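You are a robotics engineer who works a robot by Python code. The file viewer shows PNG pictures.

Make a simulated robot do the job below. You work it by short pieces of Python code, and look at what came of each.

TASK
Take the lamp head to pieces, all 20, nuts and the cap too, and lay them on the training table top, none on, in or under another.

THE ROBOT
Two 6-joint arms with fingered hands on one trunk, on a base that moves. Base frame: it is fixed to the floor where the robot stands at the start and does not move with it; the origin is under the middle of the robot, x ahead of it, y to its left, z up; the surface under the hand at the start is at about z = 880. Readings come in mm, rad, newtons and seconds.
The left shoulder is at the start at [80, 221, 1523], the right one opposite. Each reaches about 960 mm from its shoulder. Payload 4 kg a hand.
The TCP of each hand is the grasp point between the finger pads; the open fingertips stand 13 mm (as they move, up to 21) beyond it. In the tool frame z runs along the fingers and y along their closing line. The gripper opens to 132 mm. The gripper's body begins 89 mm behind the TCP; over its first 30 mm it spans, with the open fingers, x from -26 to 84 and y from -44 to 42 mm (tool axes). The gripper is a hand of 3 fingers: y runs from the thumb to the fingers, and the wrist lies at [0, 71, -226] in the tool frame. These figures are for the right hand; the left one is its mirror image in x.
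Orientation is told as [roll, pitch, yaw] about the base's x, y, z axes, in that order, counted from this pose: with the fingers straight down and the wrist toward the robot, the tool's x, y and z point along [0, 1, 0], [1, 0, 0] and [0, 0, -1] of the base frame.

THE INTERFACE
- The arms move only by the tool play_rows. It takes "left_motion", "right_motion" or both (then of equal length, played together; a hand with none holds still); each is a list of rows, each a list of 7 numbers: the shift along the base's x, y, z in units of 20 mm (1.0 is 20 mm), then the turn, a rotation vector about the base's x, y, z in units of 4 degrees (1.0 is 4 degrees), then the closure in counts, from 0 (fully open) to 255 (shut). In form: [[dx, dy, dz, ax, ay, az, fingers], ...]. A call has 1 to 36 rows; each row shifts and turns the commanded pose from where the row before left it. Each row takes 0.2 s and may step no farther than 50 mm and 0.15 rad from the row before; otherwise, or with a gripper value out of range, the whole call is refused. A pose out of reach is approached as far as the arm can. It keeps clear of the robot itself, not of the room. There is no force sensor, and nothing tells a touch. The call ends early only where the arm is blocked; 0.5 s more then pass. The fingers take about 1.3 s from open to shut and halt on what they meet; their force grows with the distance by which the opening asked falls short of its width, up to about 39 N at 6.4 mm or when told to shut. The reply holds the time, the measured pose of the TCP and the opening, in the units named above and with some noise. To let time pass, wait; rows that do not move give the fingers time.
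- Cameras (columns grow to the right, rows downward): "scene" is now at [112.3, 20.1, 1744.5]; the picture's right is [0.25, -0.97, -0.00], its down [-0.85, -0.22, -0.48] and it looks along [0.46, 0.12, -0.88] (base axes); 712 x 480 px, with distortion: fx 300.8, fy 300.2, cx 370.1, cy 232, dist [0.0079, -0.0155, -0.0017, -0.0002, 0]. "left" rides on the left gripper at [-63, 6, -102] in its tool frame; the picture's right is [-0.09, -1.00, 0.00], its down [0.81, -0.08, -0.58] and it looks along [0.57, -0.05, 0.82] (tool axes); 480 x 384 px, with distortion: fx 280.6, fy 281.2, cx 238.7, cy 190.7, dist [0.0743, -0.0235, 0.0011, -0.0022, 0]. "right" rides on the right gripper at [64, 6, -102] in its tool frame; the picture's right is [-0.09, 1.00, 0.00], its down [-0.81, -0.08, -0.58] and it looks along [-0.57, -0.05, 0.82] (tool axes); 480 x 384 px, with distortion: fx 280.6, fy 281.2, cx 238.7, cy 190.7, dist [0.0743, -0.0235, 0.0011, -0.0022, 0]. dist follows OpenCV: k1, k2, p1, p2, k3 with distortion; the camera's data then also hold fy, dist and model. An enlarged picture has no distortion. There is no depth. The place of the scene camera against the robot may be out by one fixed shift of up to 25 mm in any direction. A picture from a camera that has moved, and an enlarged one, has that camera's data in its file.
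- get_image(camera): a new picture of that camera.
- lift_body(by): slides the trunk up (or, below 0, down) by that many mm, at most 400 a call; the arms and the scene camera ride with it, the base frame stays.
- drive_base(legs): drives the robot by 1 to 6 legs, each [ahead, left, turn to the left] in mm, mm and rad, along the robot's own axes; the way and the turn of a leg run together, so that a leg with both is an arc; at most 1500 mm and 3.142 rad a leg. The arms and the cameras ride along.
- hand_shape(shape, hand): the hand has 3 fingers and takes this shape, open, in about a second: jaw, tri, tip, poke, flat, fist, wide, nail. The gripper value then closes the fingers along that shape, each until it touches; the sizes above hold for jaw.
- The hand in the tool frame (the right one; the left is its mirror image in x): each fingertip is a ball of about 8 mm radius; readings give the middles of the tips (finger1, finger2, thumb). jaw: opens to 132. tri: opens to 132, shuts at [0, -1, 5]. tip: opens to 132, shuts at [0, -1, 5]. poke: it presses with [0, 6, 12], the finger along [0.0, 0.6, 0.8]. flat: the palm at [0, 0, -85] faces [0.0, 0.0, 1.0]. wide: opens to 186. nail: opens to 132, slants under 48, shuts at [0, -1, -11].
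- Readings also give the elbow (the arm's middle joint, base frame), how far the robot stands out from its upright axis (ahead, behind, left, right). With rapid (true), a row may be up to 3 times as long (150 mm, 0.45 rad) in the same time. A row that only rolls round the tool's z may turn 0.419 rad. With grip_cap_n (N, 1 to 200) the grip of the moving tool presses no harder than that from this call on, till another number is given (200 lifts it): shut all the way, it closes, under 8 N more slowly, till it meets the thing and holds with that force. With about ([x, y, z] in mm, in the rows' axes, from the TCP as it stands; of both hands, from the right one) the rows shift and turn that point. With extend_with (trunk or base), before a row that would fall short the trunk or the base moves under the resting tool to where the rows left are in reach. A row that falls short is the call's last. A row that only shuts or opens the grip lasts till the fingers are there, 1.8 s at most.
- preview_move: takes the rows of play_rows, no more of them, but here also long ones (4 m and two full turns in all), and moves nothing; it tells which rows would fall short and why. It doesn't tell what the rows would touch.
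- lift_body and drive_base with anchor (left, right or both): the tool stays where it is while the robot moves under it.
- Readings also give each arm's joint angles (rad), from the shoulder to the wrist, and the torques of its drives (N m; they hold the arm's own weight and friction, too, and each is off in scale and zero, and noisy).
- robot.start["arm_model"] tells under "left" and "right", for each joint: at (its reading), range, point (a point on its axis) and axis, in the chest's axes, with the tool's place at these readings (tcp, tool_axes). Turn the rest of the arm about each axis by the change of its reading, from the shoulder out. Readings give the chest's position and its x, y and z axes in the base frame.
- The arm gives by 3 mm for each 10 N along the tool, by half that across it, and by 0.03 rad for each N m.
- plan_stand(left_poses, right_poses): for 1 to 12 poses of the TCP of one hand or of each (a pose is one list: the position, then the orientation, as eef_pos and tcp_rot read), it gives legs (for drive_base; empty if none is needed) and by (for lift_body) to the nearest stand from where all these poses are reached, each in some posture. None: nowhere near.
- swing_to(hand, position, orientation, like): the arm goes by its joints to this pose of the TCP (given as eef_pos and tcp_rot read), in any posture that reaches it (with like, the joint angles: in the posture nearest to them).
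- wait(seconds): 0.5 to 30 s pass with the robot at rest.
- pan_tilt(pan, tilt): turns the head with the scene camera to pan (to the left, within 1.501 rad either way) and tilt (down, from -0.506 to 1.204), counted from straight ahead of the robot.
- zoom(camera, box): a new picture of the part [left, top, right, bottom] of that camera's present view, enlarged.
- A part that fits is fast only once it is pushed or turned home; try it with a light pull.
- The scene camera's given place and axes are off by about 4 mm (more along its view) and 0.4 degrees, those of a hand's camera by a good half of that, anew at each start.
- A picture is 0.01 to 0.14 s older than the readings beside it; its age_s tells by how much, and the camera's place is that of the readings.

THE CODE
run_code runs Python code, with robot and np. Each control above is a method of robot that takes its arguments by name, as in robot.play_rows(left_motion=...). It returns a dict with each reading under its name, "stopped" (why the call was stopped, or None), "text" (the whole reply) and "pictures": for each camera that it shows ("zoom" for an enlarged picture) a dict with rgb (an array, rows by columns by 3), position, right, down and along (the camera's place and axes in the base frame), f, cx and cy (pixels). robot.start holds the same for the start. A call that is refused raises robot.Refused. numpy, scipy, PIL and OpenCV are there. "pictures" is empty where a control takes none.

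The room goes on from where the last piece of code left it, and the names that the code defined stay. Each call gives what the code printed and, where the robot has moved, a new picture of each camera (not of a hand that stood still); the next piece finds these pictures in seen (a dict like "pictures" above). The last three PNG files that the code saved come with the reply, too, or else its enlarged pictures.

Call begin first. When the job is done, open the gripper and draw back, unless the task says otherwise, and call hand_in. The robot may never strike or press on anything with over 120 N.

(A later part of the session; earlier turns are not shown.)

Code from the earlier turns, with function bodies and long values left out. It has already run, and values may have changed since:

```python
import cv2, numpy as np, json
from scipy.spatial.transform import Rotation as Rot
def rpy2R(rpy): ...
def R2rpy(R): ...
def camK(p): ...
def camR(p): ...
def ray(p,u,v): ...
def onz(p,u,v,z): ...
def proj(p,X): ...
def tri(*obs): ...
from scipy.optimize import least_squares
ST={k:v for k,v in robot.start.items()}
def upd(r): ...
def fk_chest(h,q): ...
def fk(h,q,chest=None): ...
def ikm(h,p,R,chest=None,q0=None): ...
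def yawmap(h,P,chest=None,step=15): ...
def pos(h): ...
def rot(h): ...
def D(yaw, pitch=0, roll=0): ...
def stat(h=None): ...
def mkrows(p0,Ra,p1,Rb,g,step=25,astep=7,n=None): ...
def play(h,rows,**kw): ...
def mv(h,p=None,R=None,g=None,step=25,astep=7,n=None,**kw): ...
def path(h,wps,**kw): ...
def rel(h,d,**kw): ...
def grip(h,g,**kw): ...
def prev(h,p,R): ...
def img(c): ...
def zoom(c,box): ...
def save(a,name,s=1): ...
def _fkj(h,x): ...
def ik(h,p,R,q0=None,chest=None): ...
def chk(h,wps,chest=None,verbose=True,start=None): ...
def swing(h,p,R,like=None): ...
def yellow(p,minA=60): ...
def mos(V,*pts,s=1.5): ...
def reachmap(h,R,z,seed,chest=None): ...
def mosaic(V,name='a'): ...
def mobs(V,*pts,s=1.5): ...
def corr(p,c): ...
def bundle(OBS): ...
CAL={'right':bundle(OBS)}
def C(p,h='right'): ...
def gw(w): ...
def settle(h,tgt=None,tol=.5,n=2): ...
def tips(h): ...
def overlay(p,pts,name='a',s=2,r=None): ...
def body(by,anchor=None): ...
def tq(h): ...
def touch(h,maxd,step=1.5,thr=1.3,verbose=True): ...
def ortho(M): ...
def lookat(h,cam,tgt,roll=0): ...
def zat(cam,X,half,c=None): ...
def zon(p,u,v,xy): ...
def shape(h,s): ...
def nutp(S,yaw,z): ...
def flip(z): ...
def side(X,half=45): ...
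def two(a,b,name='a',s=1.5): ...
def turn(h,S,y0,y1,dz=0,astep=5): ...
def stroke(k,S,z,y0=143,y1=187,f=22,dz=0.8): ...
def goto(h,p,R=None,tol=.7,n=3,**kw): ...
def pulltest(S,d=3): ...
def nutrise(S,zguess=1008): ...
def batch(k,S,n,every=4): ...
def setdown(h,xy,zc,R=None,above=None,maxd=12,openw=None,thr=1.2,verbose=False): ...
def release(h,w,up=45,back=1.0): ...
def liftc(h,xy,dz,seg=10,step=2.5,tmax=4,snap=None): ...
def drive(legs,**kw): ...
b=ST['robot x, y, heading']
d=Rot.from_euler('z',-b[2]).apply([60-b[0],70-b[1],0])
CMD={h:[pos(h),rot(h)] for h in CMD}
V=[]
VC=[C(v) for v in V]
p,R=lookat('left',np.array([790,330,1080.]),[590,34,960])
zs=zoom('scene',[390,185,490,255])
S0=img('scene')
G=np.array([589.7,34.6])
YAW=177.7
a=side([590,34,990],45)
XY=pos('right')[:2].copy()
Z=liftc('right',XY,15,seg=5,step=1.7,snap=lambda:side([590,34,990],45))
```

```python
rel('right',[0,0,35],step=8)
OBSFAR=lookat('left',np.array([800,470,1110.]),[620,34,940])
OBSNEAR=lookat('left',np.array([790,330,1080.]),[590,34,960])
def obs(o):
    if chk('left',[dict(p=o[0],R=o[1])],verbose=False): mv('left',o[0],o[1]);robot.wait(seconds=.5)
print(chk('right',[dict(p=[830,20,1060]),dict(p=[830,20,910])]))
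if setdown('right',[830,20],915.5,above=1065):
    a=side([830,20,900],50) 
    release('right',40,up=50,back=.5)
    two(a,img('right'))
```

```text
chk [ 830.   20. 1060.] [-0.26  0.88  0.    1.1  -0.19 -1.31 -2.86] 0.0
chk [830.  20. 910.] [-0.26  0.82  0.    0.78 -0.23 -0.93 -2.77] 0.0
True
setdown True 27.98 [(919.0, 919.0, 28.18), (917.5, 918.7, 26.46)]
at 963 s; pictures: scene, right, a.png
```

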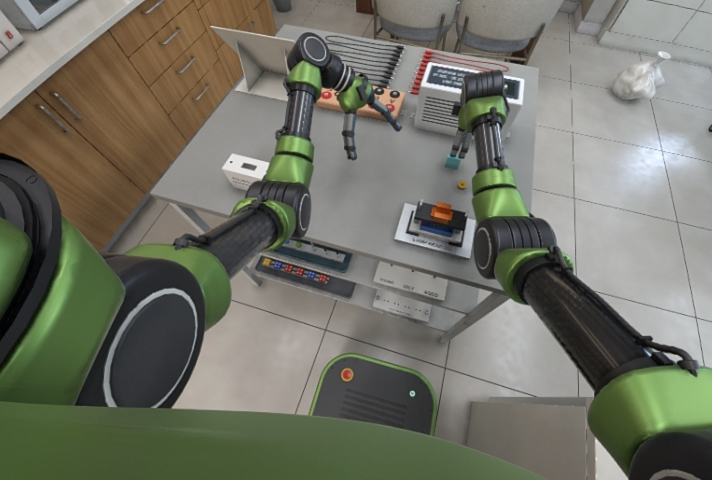

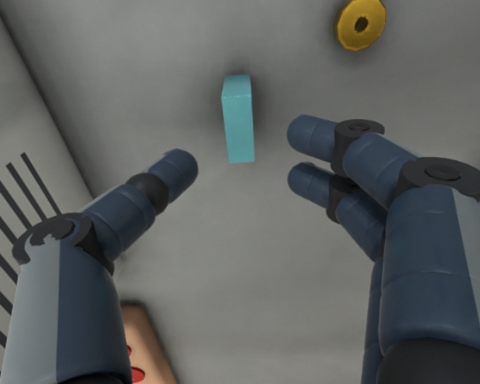

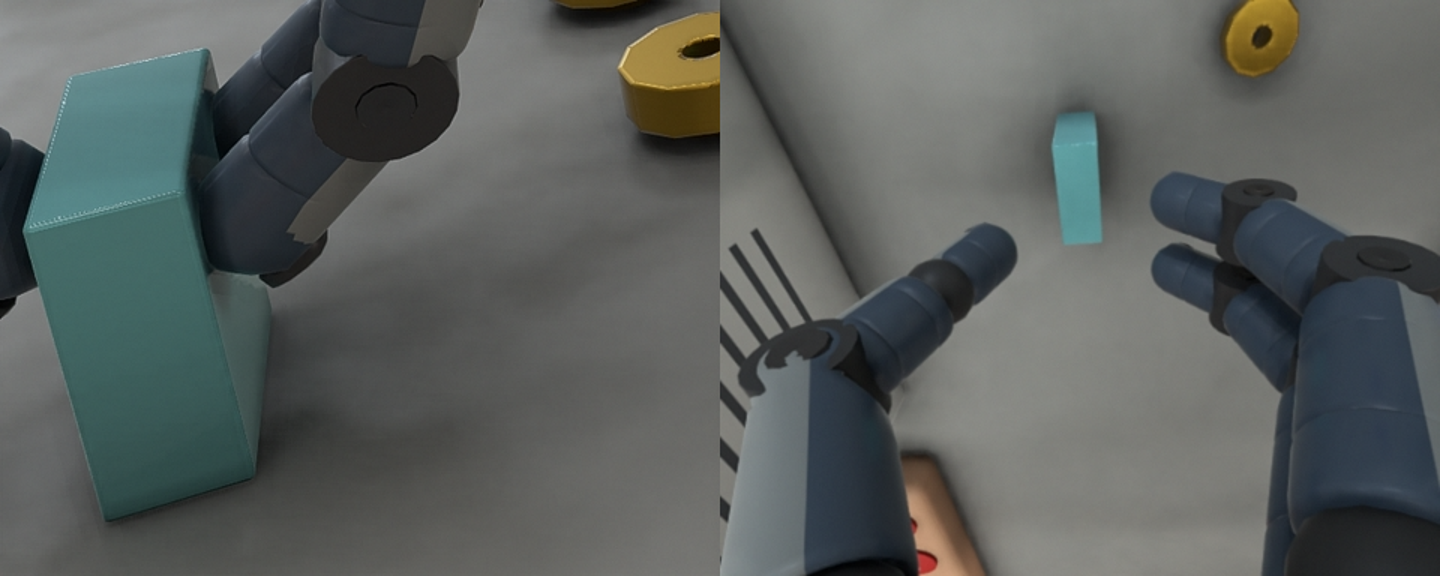

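```python
path('right',[dict(p=[800,20,1060]),dict(p=[596,97,1040],R=D(177.7),g=0)]);robot.wait(seconds=.5)
V=[zat('right',[590,34,980],80)]
for P in ([590,20,1040],[560,40,1040],[625,40,1040]):
    mv('right',P);robot.wait(seconds=.5);V.append(zat('right',[590,34,980],70))
mosaic(V);save(side([590,34,980],40),'b',2)
```

```text
at 972 s; pictures: scene, right, a.png, b.png
```

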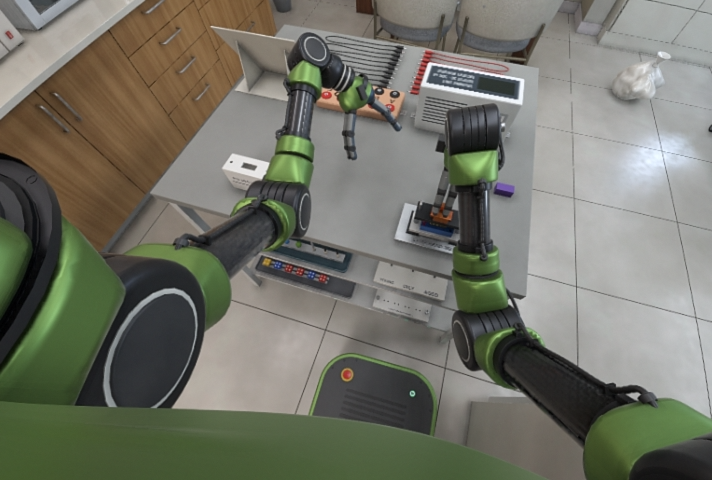

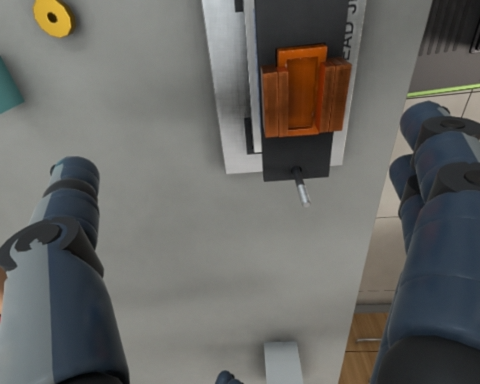

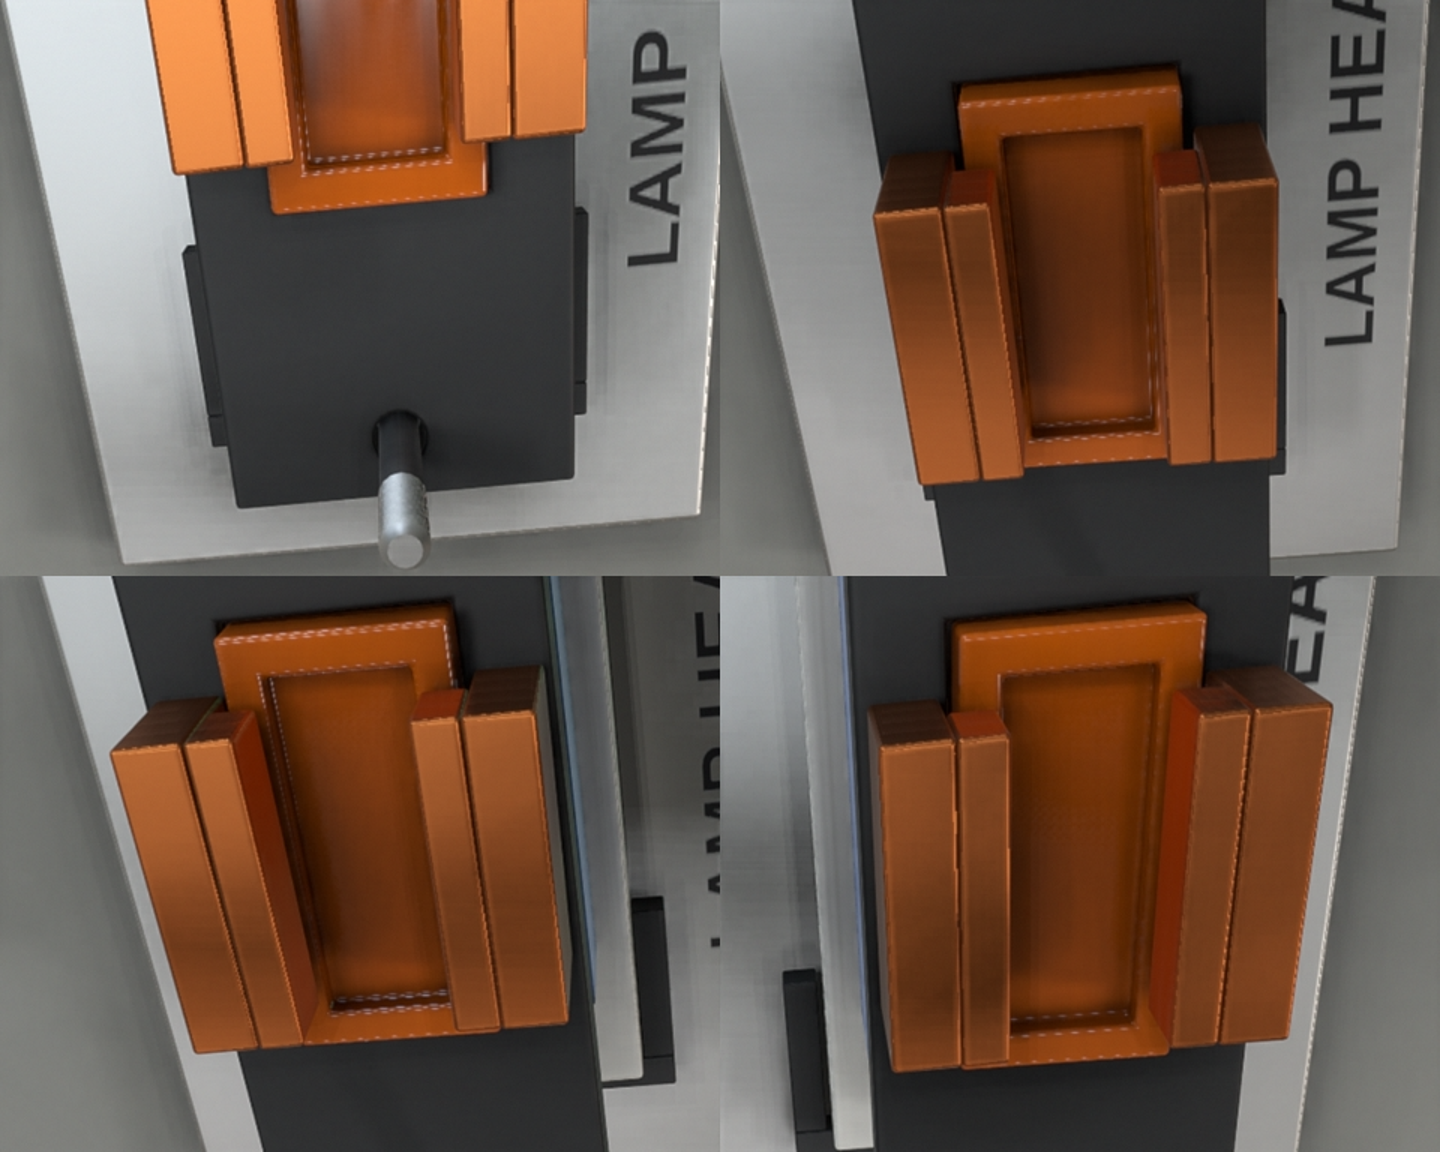

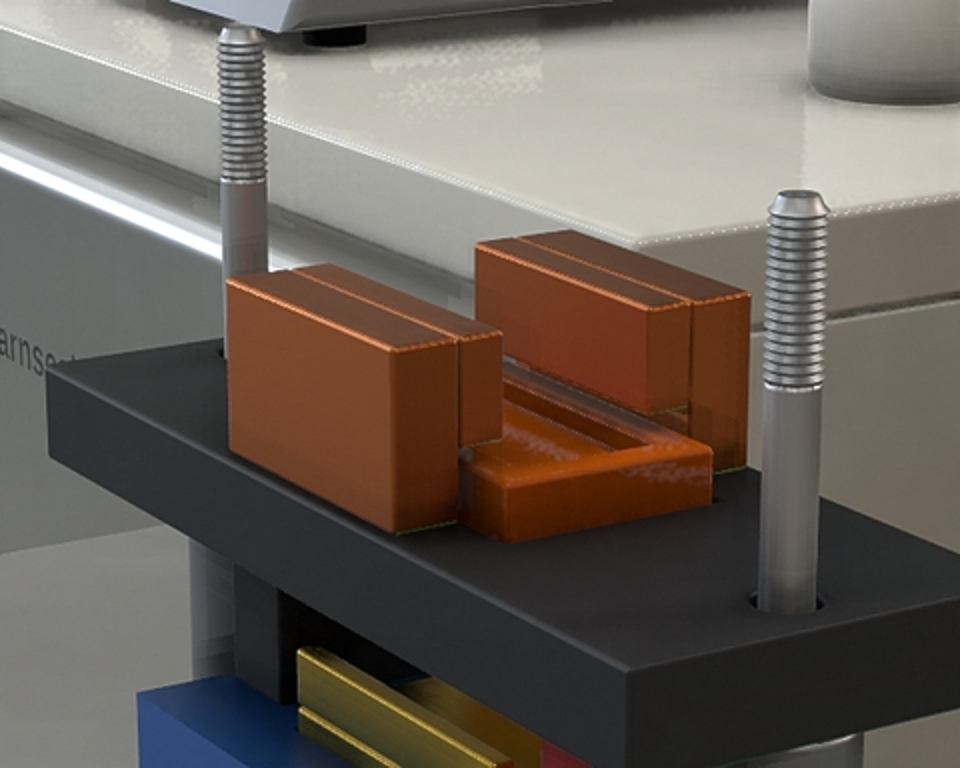

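```python
mv('right',[600,34,1075],D(146))
def gridpic(h,cam,half=75):
    P0=pos(h);R=rot(h);z=zat(cam,P0+R@[0,0,-30],half);a=cv2.resize(np.ascontiguousarray(z['rgb']),None,fx=1.5,fy=1.5,interpolation=cv2.INTER_CUBIC)
    def L(p,q,c):
        uv=(proj(z,[P0+R@p,P0+R@q])+.5)*1.5-.5;cv2.line(a,tuple(int(x) for x in uv[0]),tuple(int(x) for x in uv[1]),c,1)
    for y in range(-80,81,10): L([0,y,-80],[0,y,20],(255,0,0) if y%50==0 else (255,255,0))
    for zz in range(-80,21,10): L([0,-80,zz],[0,80,zz],(255,0,0) if zz%50==0 else (255,255,0))
    return a[::-1,::-1]
Z=[]
for w in (14,34,44,56):
    grip('right',gw(w));upd(robot.wait(seconds=.7));print(ST['right_width'],ST['right_fingertips']);Z.append(gridpic('right','left',85))
save(np.vstack([np.hstack(Z[:2]),np.hstack(Z[2:])]),'a')
```

```text
13.4 [[11.8, 14.7, 5.6], [-11.6, 14.6, 6.4], [0.5, -16.0, 4.2]]
33.6 [[12.2, 24.9, 4.6], [-11.5, 24.8, 5.2], [-1.1, -26.0, 4.3]]
43.5 [[11.8, 29.4, 5.0], [-12.8, 30.4, 5.3], [-0.3, -31.2, 3.6]]
55.0 [[12.6, 35.8, 4.9], [-11.9, 36.2, 5.1], [0.0, -35.8, 3.2]]
at 982 s; pictures: scene, right, a.png
```

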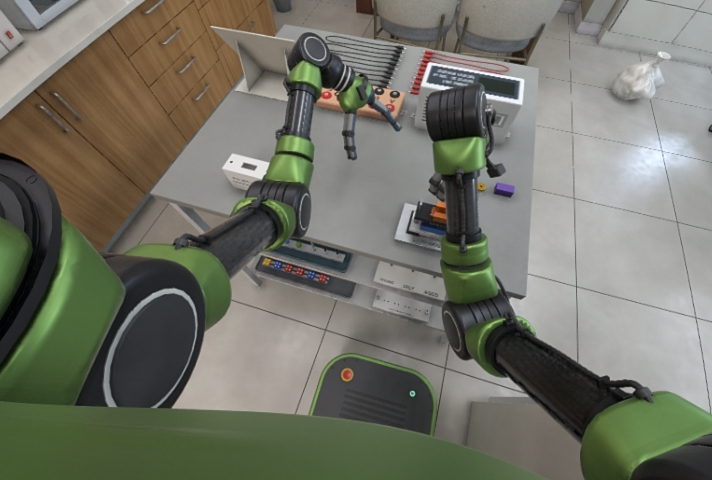

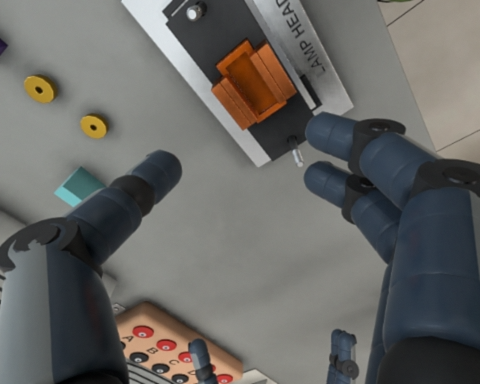

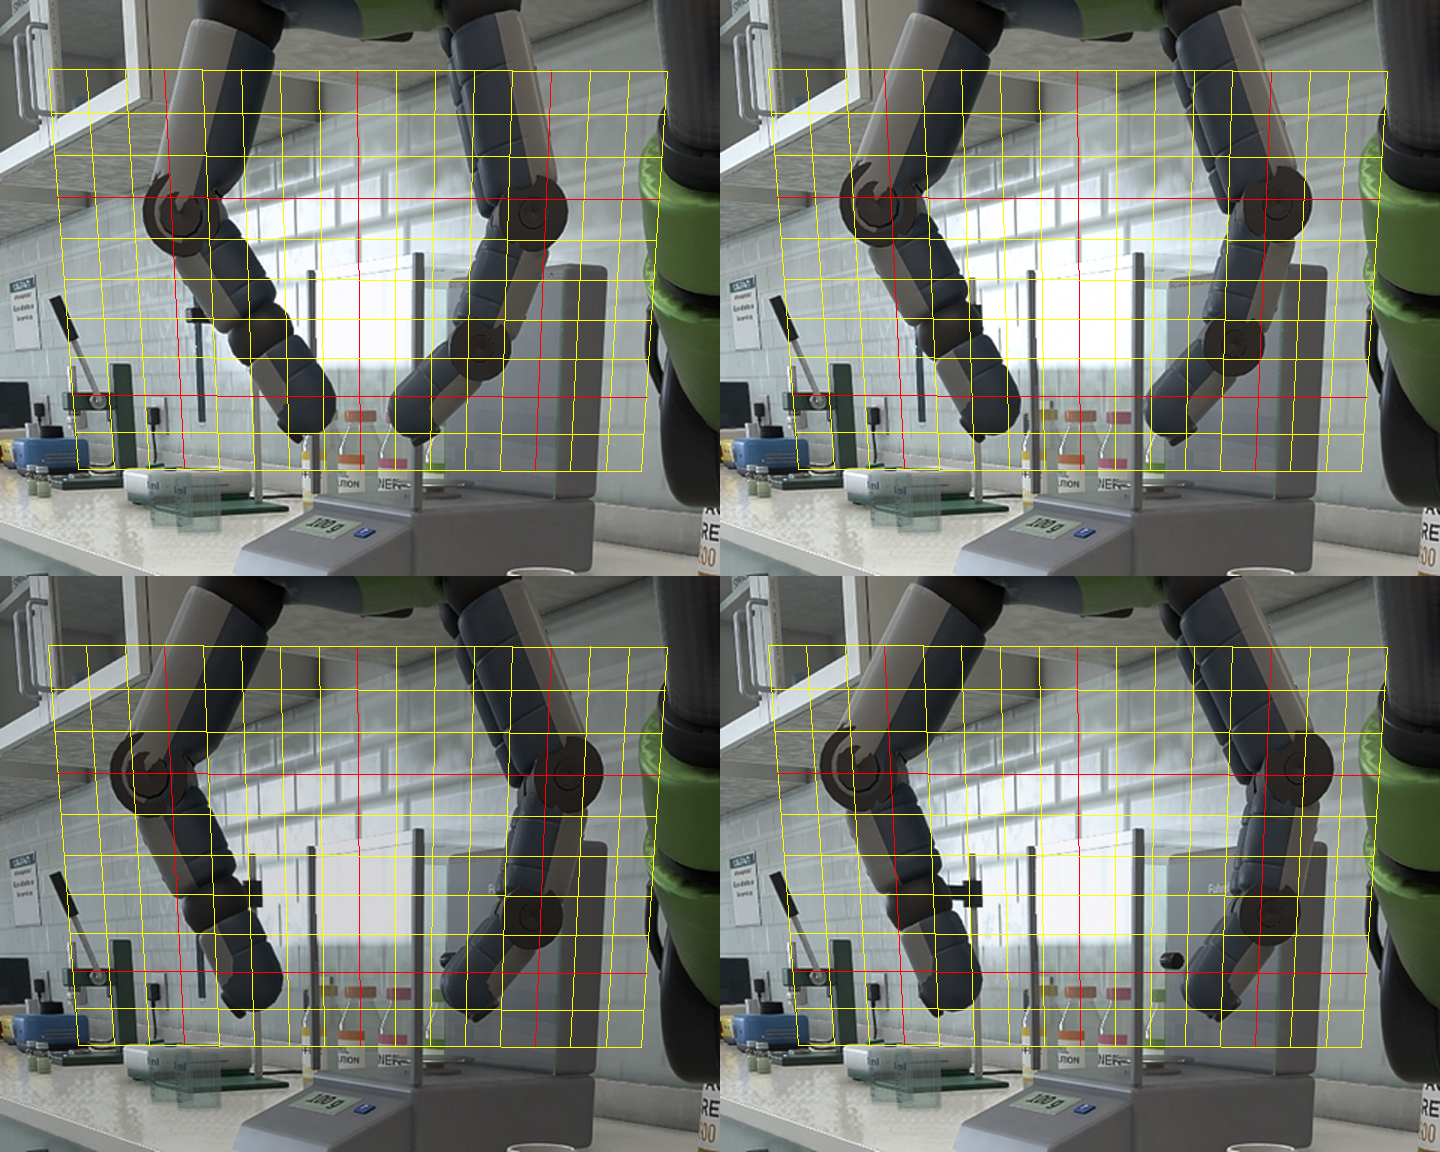

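```python
for cam in ([500,-260,1070],[470,-240,1070],[540,-280,1070]):
    p,R=lookat('right',np.array(cam,float),[590,34,965]);print(p,np.degrees(R2rpy(R)),chk('right',[dict(p=[570,-80,1075],R=D(146)),dict(p=p,R=R)]))
print(chk('left',[dict(p=[690,220,1070],R=D(120,0,15)),dict(p=[605,34,1060],R=D(88)),dict(p=[605,34,985]),dict(p=[574,34,985]),dict(p=[574,34,1060]),dict(p=[720,420,1060]),dict(p=[720,420,890])]))
```

```text
chk [ 570.  -80. 1075.] [-0.26  0.31  0.    2.19 -0.54 -1.94 -2.64] 0.0
chk [ 533.08 -153.08 1025.18] [ 0.41 -0.04  0.    2.29  0.61 -1.49 -2.91] 0.0
[ 533.08 -153.08 1025.18] [-35.83   3.22 167.18] True
chk [ 570.  -80. 1075.] [-0.26  0.31  0.    2.19 -0.54 -1.94 -2.64] 0.0
chk [ 515.05 -137.97 1024.23] [ 0.35 -0.14  0.    2.4   0.48 -1.42 -2.8 ] 0.0
[ 515.05 -137.97 1024.23] [-35.34   3.18 160.57] True
chk [ 570.  -80. 1075.] [-0.26  0.31  0.    2.19 -0.54 -1.94 -2.64] 0.0
chk [ 558.   -169.08 1026.31] [ 0.44  0.09  0.    2.15  0.73 -1.55 -3.03] 0.024
[ 558.   -169.08 1026.31] [-36.41   3.26 175.12] False
chk [ 690.  220. 1070.] [ 0.02  0.67  0.    1.51  0.76 -1.88  2.53] 0.0
chk [ 605.   34. 1060.] [-0.4   0.54  0.    1.75  0.69 -1.9   2.3 ] 0.0
chk [605.  34. 985.] [-0.4   0.44  0.    1.66  0.66 -1.76  2.18] 0.0
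chk [574.  34. 985.] [-0.42  0.37  0.    1.77  0.65 -1.78  2.22] 0.0
chk [ 574.   34. 1060.] [-0.42  0.48  0.    1.85  0.69 -1.93  2.34] 0.0
chk [ 720.  420. 1060.] [ 0.31  0.79  0.    1.28  0.81 -2.16  1.66] 0.16
chk [720. 420. 890.] [ 0.32  0.69  0.    0.95  0.68 -1.85  1.35] 0.103
False
at 982 s; pictures: none, as the robot has not moved
```

```python
ROBS=lookat('right',np.array([500,-260,1070.]),[590,34,965])
path('right',[dict(p=[570,-80,1075],R=D(146),g=0),dict(p=ROBS[0],R=ROBS[1])])
path('left',[dict(p=[690,220,1070],R=D(120,0,15)),dict(p=[640,34,1060],R=D(88))])
V=[]
for P,y in (([640,34,1060],88),([590,34,1050],88),([600,70,1050],125),([580,0,1050],100)):
    mv('left',P,D(y));robot.wait(seconds=.5);V.append(zat('left',[590,34,990],135))
mosaic(V);save(flip(zat('right',[590,34,975],70)),'b',2)
```

```text
at 996 s; pictures: scene, right, left, a.png, b.png
```

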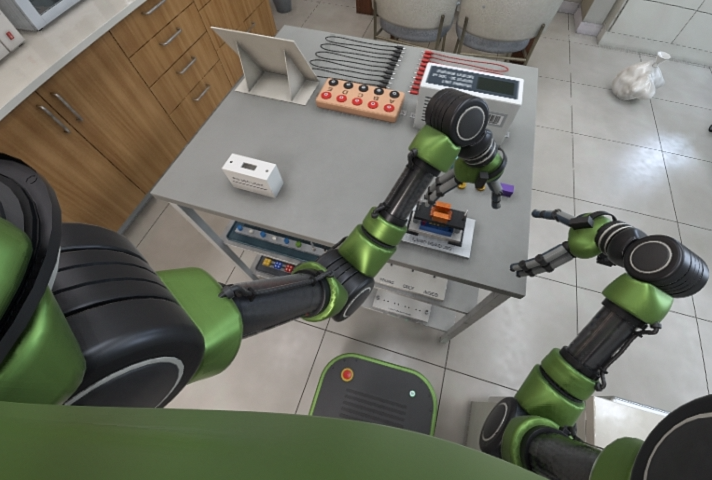

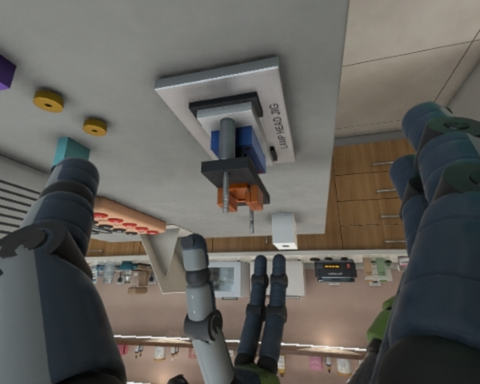

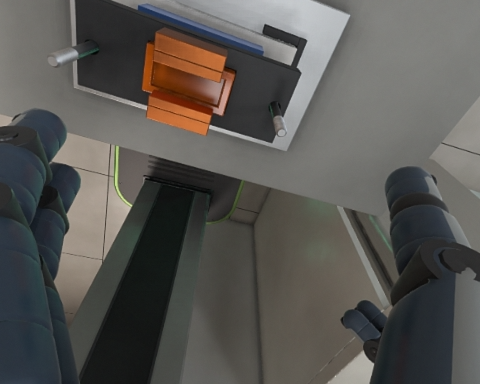

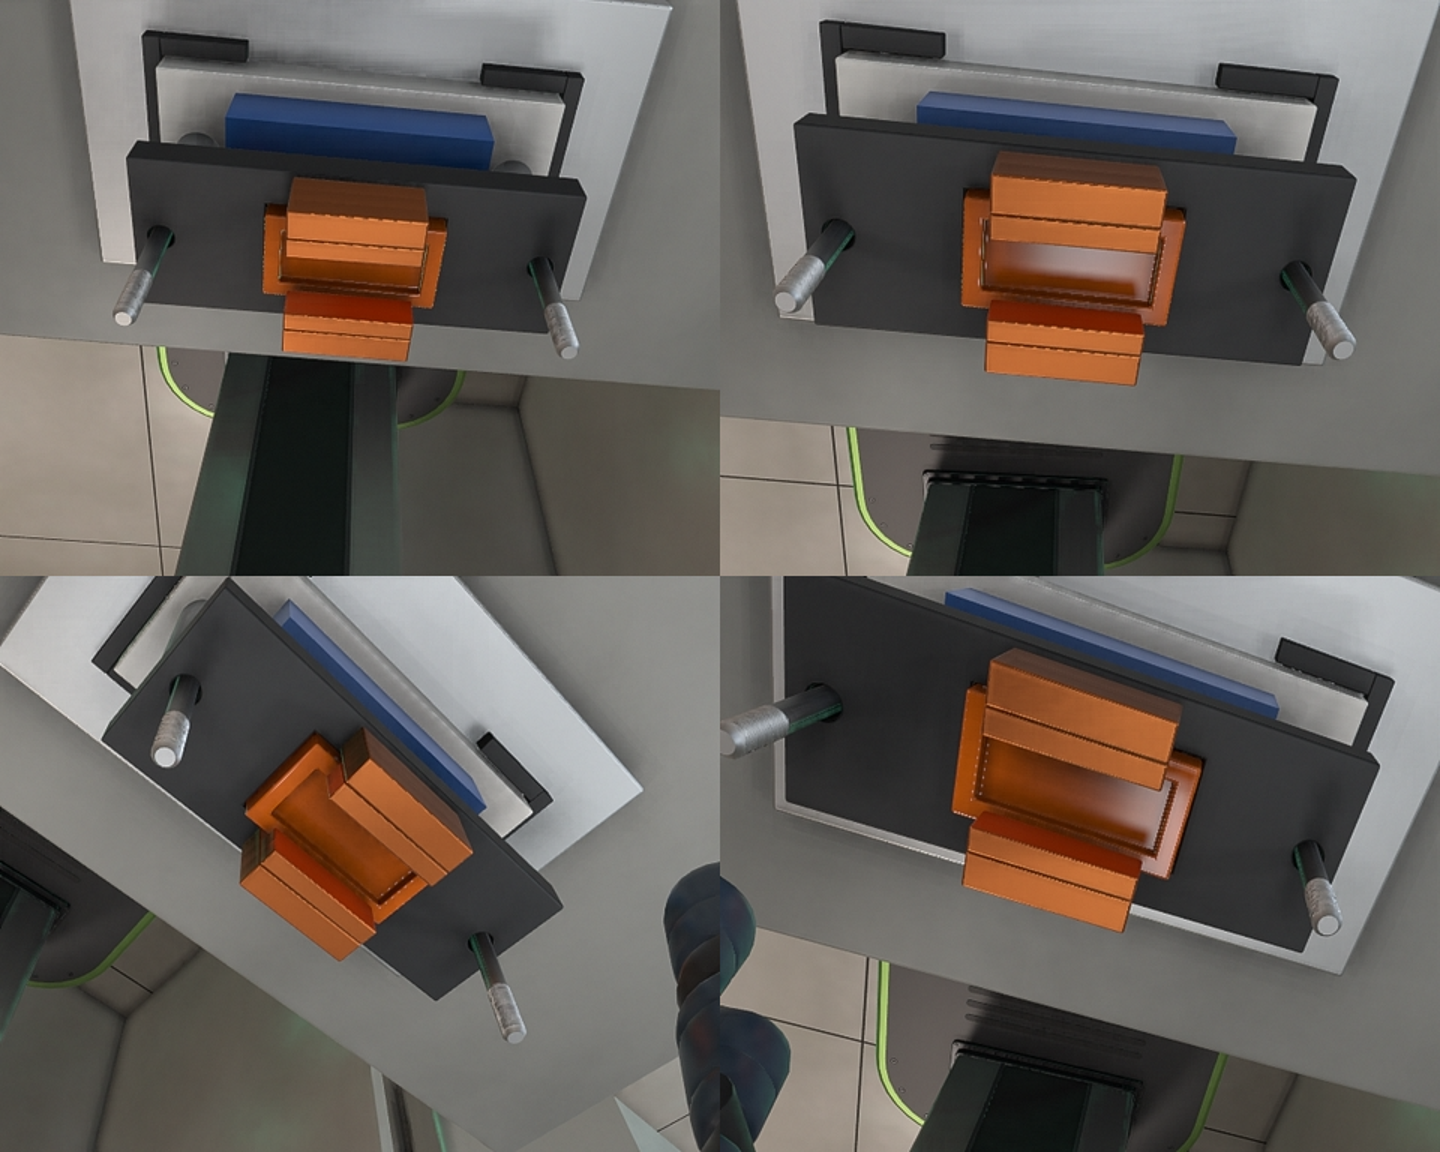

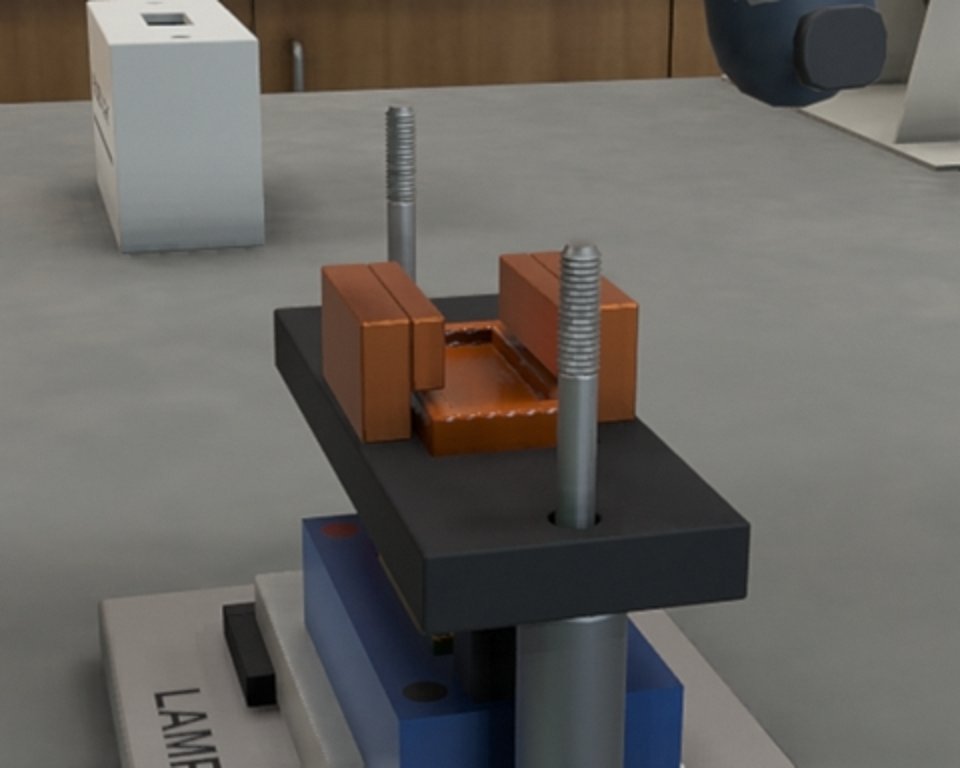

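```python
OB=dict(studL=mobs(V,(122,318),(786,301),(165,756)),studR=mobs(V,(569,352),(1343,349),(516,1037),(1328,925)),
 cuFL=mobs(V,(287,212),(991,187),(347,781),(988,679)),cuFR=mobs(V,(427,223),(1167,196),(472,852),(1176,731)),
 cuNL=mobs(V,(283,351),(986,372),(240,880),(963,884)),cuNR=mobs(V,(407,361),(1136,385),(339,960),(1125,932)),
 cuFLi=mobs(V,(286,256),(990,238),(329,799),(983,736)),cuFRi=mobs(V,(421,267),(1157,253),(431,886),(1162,789)),
 plFL=mobs(V,(127,157),(794,124),(224,588)),plFR=mobs(V,(586,197),(1356,177),(563,906),(1379,763)),
 plNR=mobs(V,(546,334),(1302,365),(436,1000),(1302,951)),plNL=mobs(V,(816,323),(103,739),(786,801)))
KN=dict(studR=[588.05,-20.45,1010.6],studL=[591.8,90,1010.9],cuFR=[611.5,16.3,989.5],cuNR=[566.7,18,989.5],cuFL=[612.7,51.8,990],cuNL=[568.1,53.6,990],plFL=[615.8,96.2,971],plNL=[568.2,97.9,971])
for k in OB: print(k,tri(*OB[k]),KN.get(k))
def f(x):
    c=np.r_[x[:3],x[3:]/100];r=[]
    for k in KN:
        for p,u,v in OB[k]: r+=list((proj(corr(p,c),KN[k])[0]-[u,v])/2)
    return np.r_[r,x[:3]/2,x[3:]/.4]
s=least_squares(f,np.zeros(6));CAL['left']=np.r_[s.x[:3],s.x[3:]/100];print(s.x,np.sqrt(np.mean(s.fun**2)))
for k in OB: print(k,tri(*[(C(p,'left'),u,v) for p,u,v in OB[k]]))
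```

```text
studL (array([ 591.48,   92.16, 1012.15]), [0.8, 0.6, 1.3]) [591.8, 90, 1010.9]
studR (array([ 587.81,  -19.1 , 1012.11]), [0.5, 0.6, 1.3, 0.3]) [588.05, -20.45, 1010.6]
cuFL (array([608.2 ,  53.93, 988.78]), [2.9, 1.6, 5.2, 0.9]) [612.7, 51.8, 990]
cuFR (array([610.49,  17.65, 990.98]), [1.1, 0.4, 0.9, 0.5]) [611.5, 16.3, 989.5]
cuNL (array([567.36,  55.15, 990.87]), [0.2, 0.1, 0.6, 0.4]) [568.1, 53.6, 990]
cuNR (array([565.47,  19.01, 990.53]), [0.4, 0.4, 1.2, 0.6]) [566.7, 18, 989.5]
cuFLi (array([599.17,  53.9 , 991.5 ]), [0.7, 0.8, 1.4, 0.1]) None
cuFRi (array([598.31,  18.14, 991.65]), [0.5, 0.6, 1.4, 0.6]) None
plFL (array([615.29,  99.09, 970.7 ]), [0.7, 0.7, 1.4]) [615.8, 96.2, 971]
plFR (array([611.67, -27.42, 971.8 ]), [0.3, 0.8, 1.3, 0.5]) None
plNR (array([563.84, -25.94, 971.71]), [0.6, 0.8, 1.2, 0.6]) None
plNL (array([568.17, 100.16, 972.2 ]), [0.7, 0.8, 0.2]) [568.2, 97.9, 971]
[ 1.94 -1.45  0.72 -0.18  0.13 -0.22] 1.7385874311802456
studL (array([ 591.99,   90.43, 1010.11]), [0.3, 0.3, 0.4])
studR (array([ 588.99,  -20.99, 1010.85]), [0.1, 0.4, 0.6, 0.3])
cuFL (array([608.98,  52.11, 986.97]), [2.3, 1.3, 4.3, 1.0])
cuFR (array([611.46,  15.78, 989.44]), [0.6, 0.4, 0.3, 0.6])
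cuNL (array([568.07,  53.22, 989.2 ]), [0.3, 0.4, 0.3, 0.4])
cuNR (array([566.35,  17.01, 989.03]), [0.2, 0.2, 0.5, 0.6])
cuFLi (array([599.97,  52.06, 989.8 ]), [0.2, 0.4, 0.6, 0.1])
cuFRi (array([599.26,  16.23, 990.12]), [0.2, 0.3, 0.7, 0.6])
plFL (array([615.9 ,  97.43, 968.7 ]), [0.1, 0.4, 0.5])
plFR (array([612.78, -29.26, 970.45]), [0.2, 0.6, 0.6, 0.5])
plNR (array([564.93, -27.92, 970.43]), [0.4, 0.8, 0.6, 0.6])
plNL (array([568.54,  98.63, 969.68]), [0.2, 0.2, 0.1])
at 996 s; pictures: none, as the robot has not moved
```

```python
def rside(X,half=45): return flip(zat('right',X,half))
CF=np.array([605.8,34.0]);RL=D(88,-2)
mv('left',[605.8,33,1040],RL,g=gw(40));grip('left',gw(40));robot.wait(seconds=.5)
print(goto('left',[605.8,33,1006],step=8));a=rside([600,34,990],55);b=zat('left',[600,34,990],120);stat('left');print(ST['left_fingertips'])
print(goto('left',[605.8,33,997],step=3));c=rside([600,34,990],55);d=zat('left',[600,34,990],120)
mosaic([a,b,c,d]);save(zoom('scene',[395,175,485,240]),'b',1.3)
```

```text
[0.9 0.  0.3]
left [ 604.9   33.  1005.7] [-0.2 -2.1 87.9] w 39.6 q [-0.41  0.46  0.    1.7   0.63 -1.82  2.22] cmd-err [ 0.4  1.1 -0.9] t 1003.2
[[-11.7, 27.9, 4.8], [11.8, 28.1, 4.5], [0.1, -28.6, 4.1]]
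[ 0.2 -0.4 -0.9]
at 1008 s; pictures: scene, left, a.png, b.png
```

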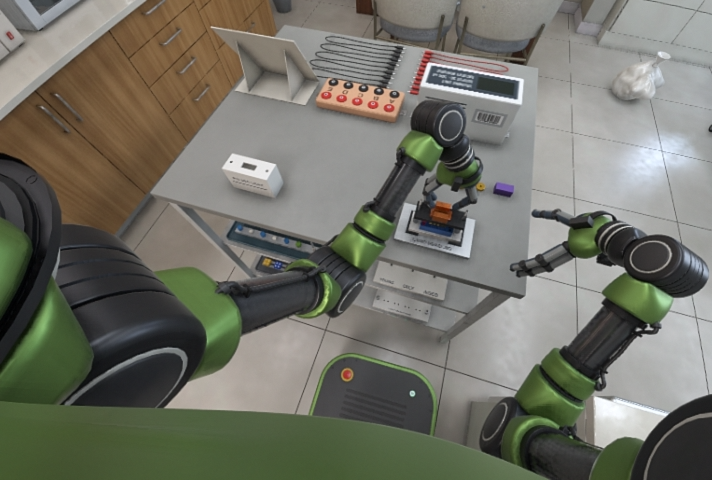

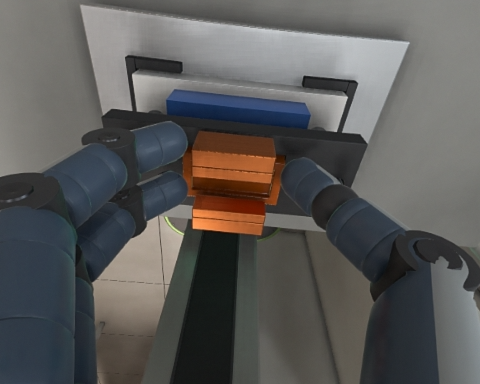

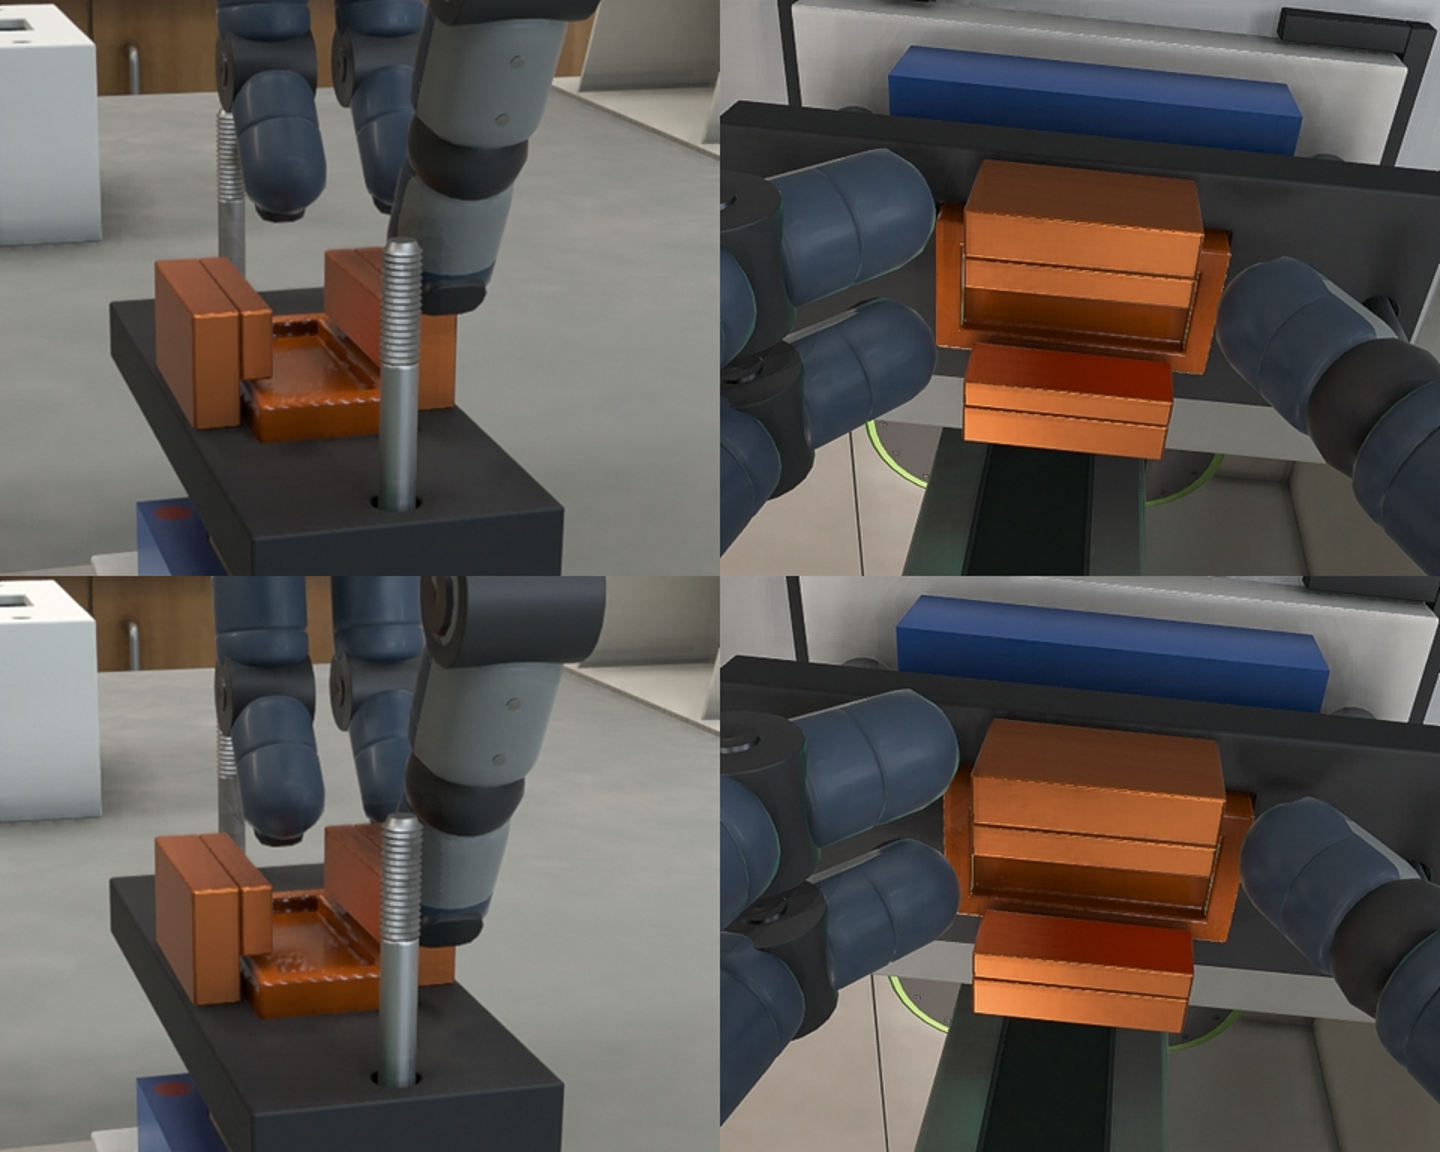

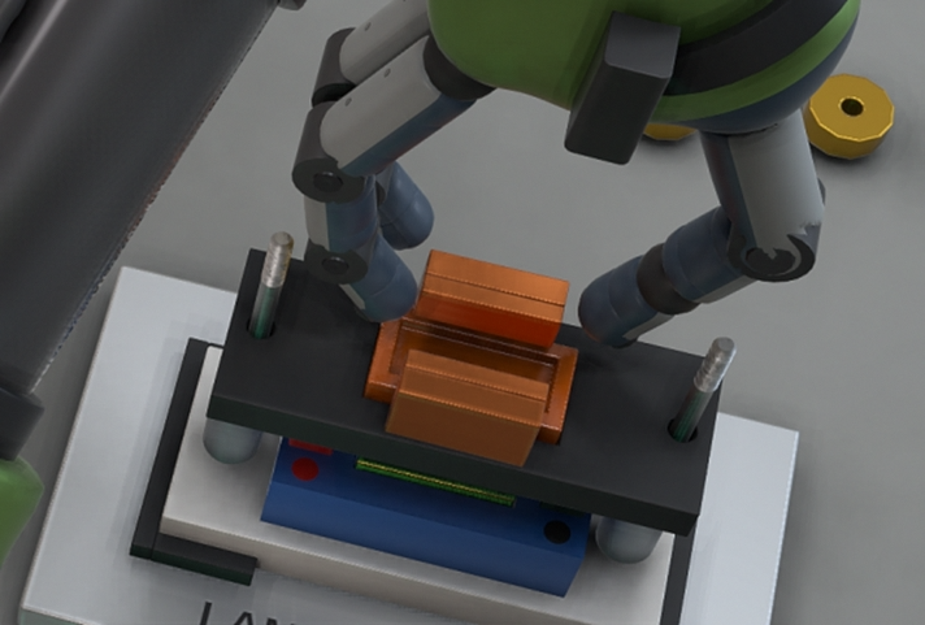

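```python
print(goto('left',[605.8,33.2,990.8],step=2.5));a=zat('left',[600,34,990],120)
grip('left',255,grip_cap_n=5);upd(robot.wait(seconds=1));stat('left');print(ST['left_fingertips'],tq('left'))
b=zat('left',[600,34,990],120);c=rside([600,34,985],55)
XY=pos('left')[:2].copy()
Z=liftc('left',XY,5,seg=5,step=1.5,snap=lambda:rside([600,34,985],55))
mosaic([a,b,c]+Z)
```

```text
[-0.4  1.2  1.3]
left [606.2  32.1 989.3] [-0.1 -2.1 87.8] w 31.8 q [-0.41  0.45  0.    1.68  0.62 -1.79  2.2 ] cmd-err [ 1.1  1.  -2.5] t 1014.4
[[-11.8, 23.4, 4.8], [11.9, 23.8, 5.7], [0.4, -24.1, 4.0]] [ 0.34 17.66  0.14  6.63  0.32  0.33  0.02]
[606.6  32.8 996. ] tq 17.7 w 31.1
at 1016 s; pictures: scene, left, a.png
```

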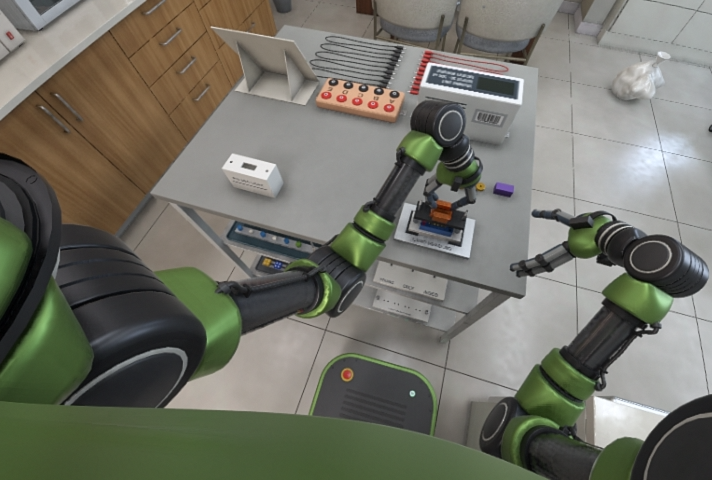

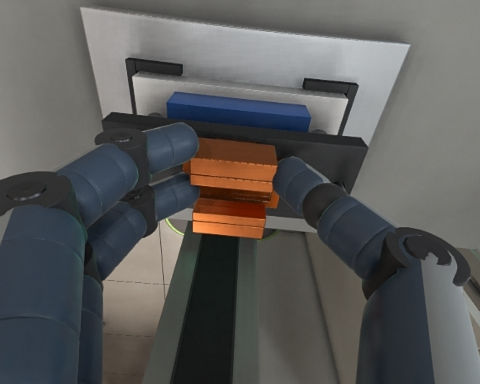

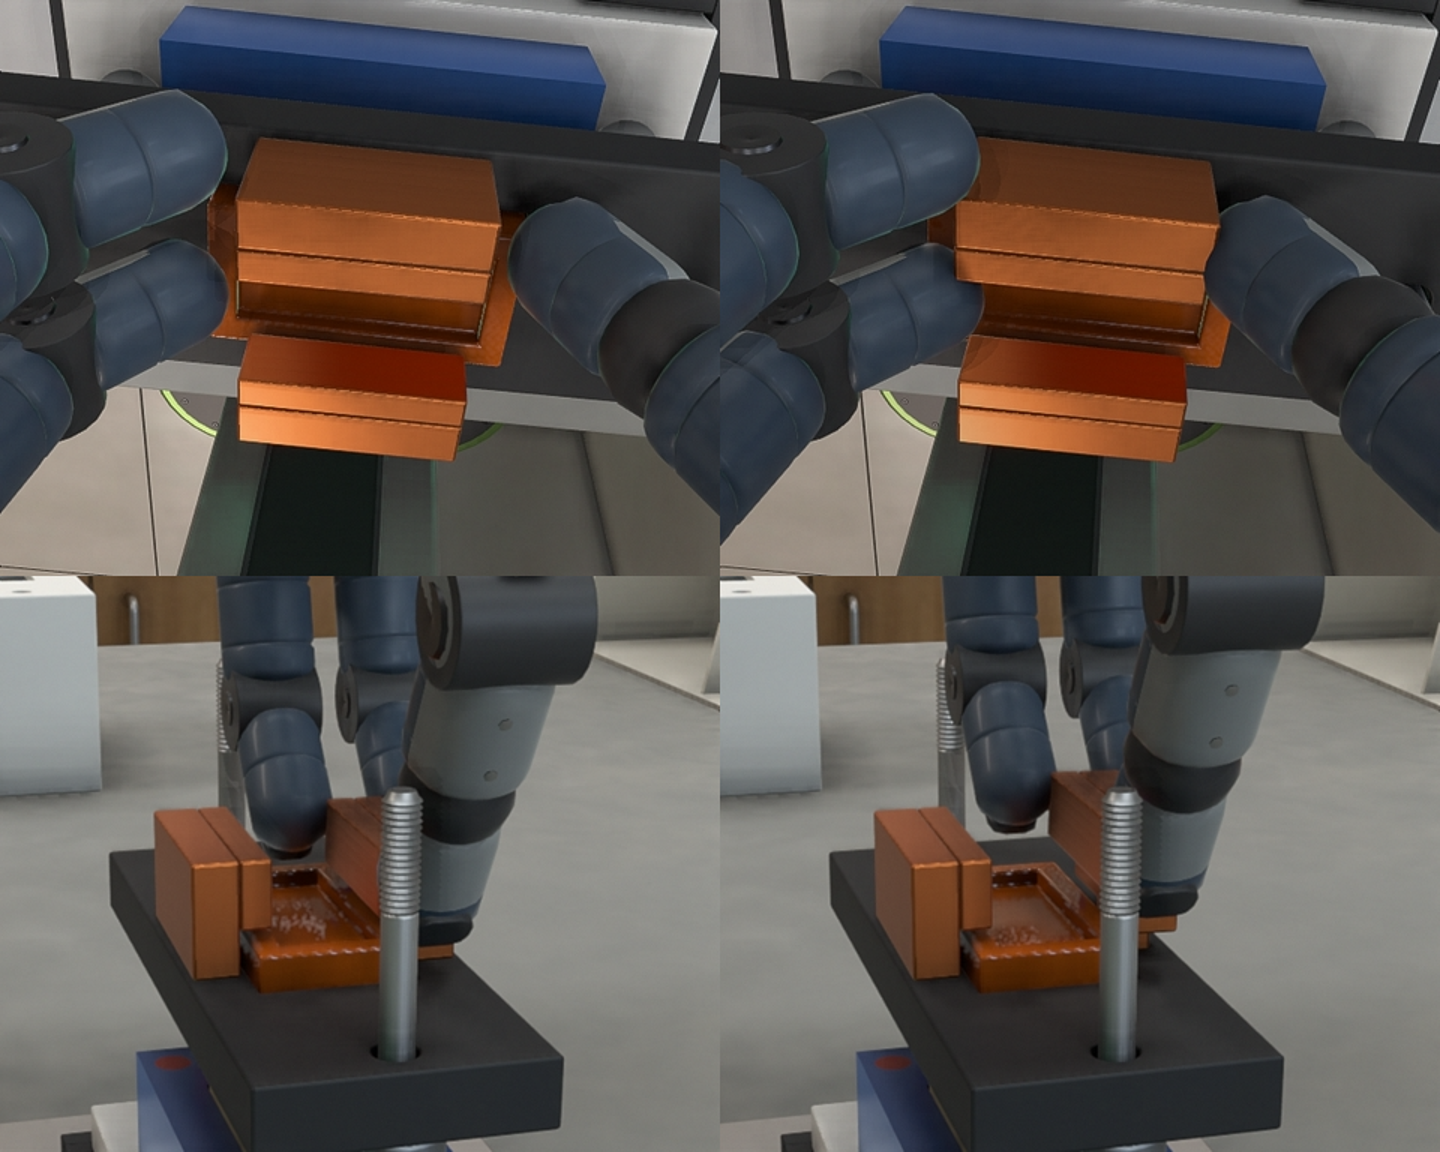

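```python
Z=liftc('left',XY,14,seg=7,step=1.8,snap=lambda:rside([600,34,990],55))
rel('left',[2,0,40],step=5);robot.wait(seconds=.5)
Z+=[rside([606,34,1040],40),zat('left',[600,34,970],100)]
mosaic(Z);save(zoom('scene',[405,165,485,225]),'b',1.3);stat('left')
```

```text
[ 605.7   32.5 1003. ] tq 17.75 w 31.1
[ 606.7   32.  1010.6] tq 17.69 w 31.1
left [ 608.2   30.8 1049.6] [-0.1 -2.1 87.8] w 31.1 q [-0.41  0.53  0.    1.74  0.65 -1.9   2.28] cmd-err [ 1.1  0.2 -1.2] t 1021.9
at 1022 s; pictures: scene, left, a.png, b.png
```

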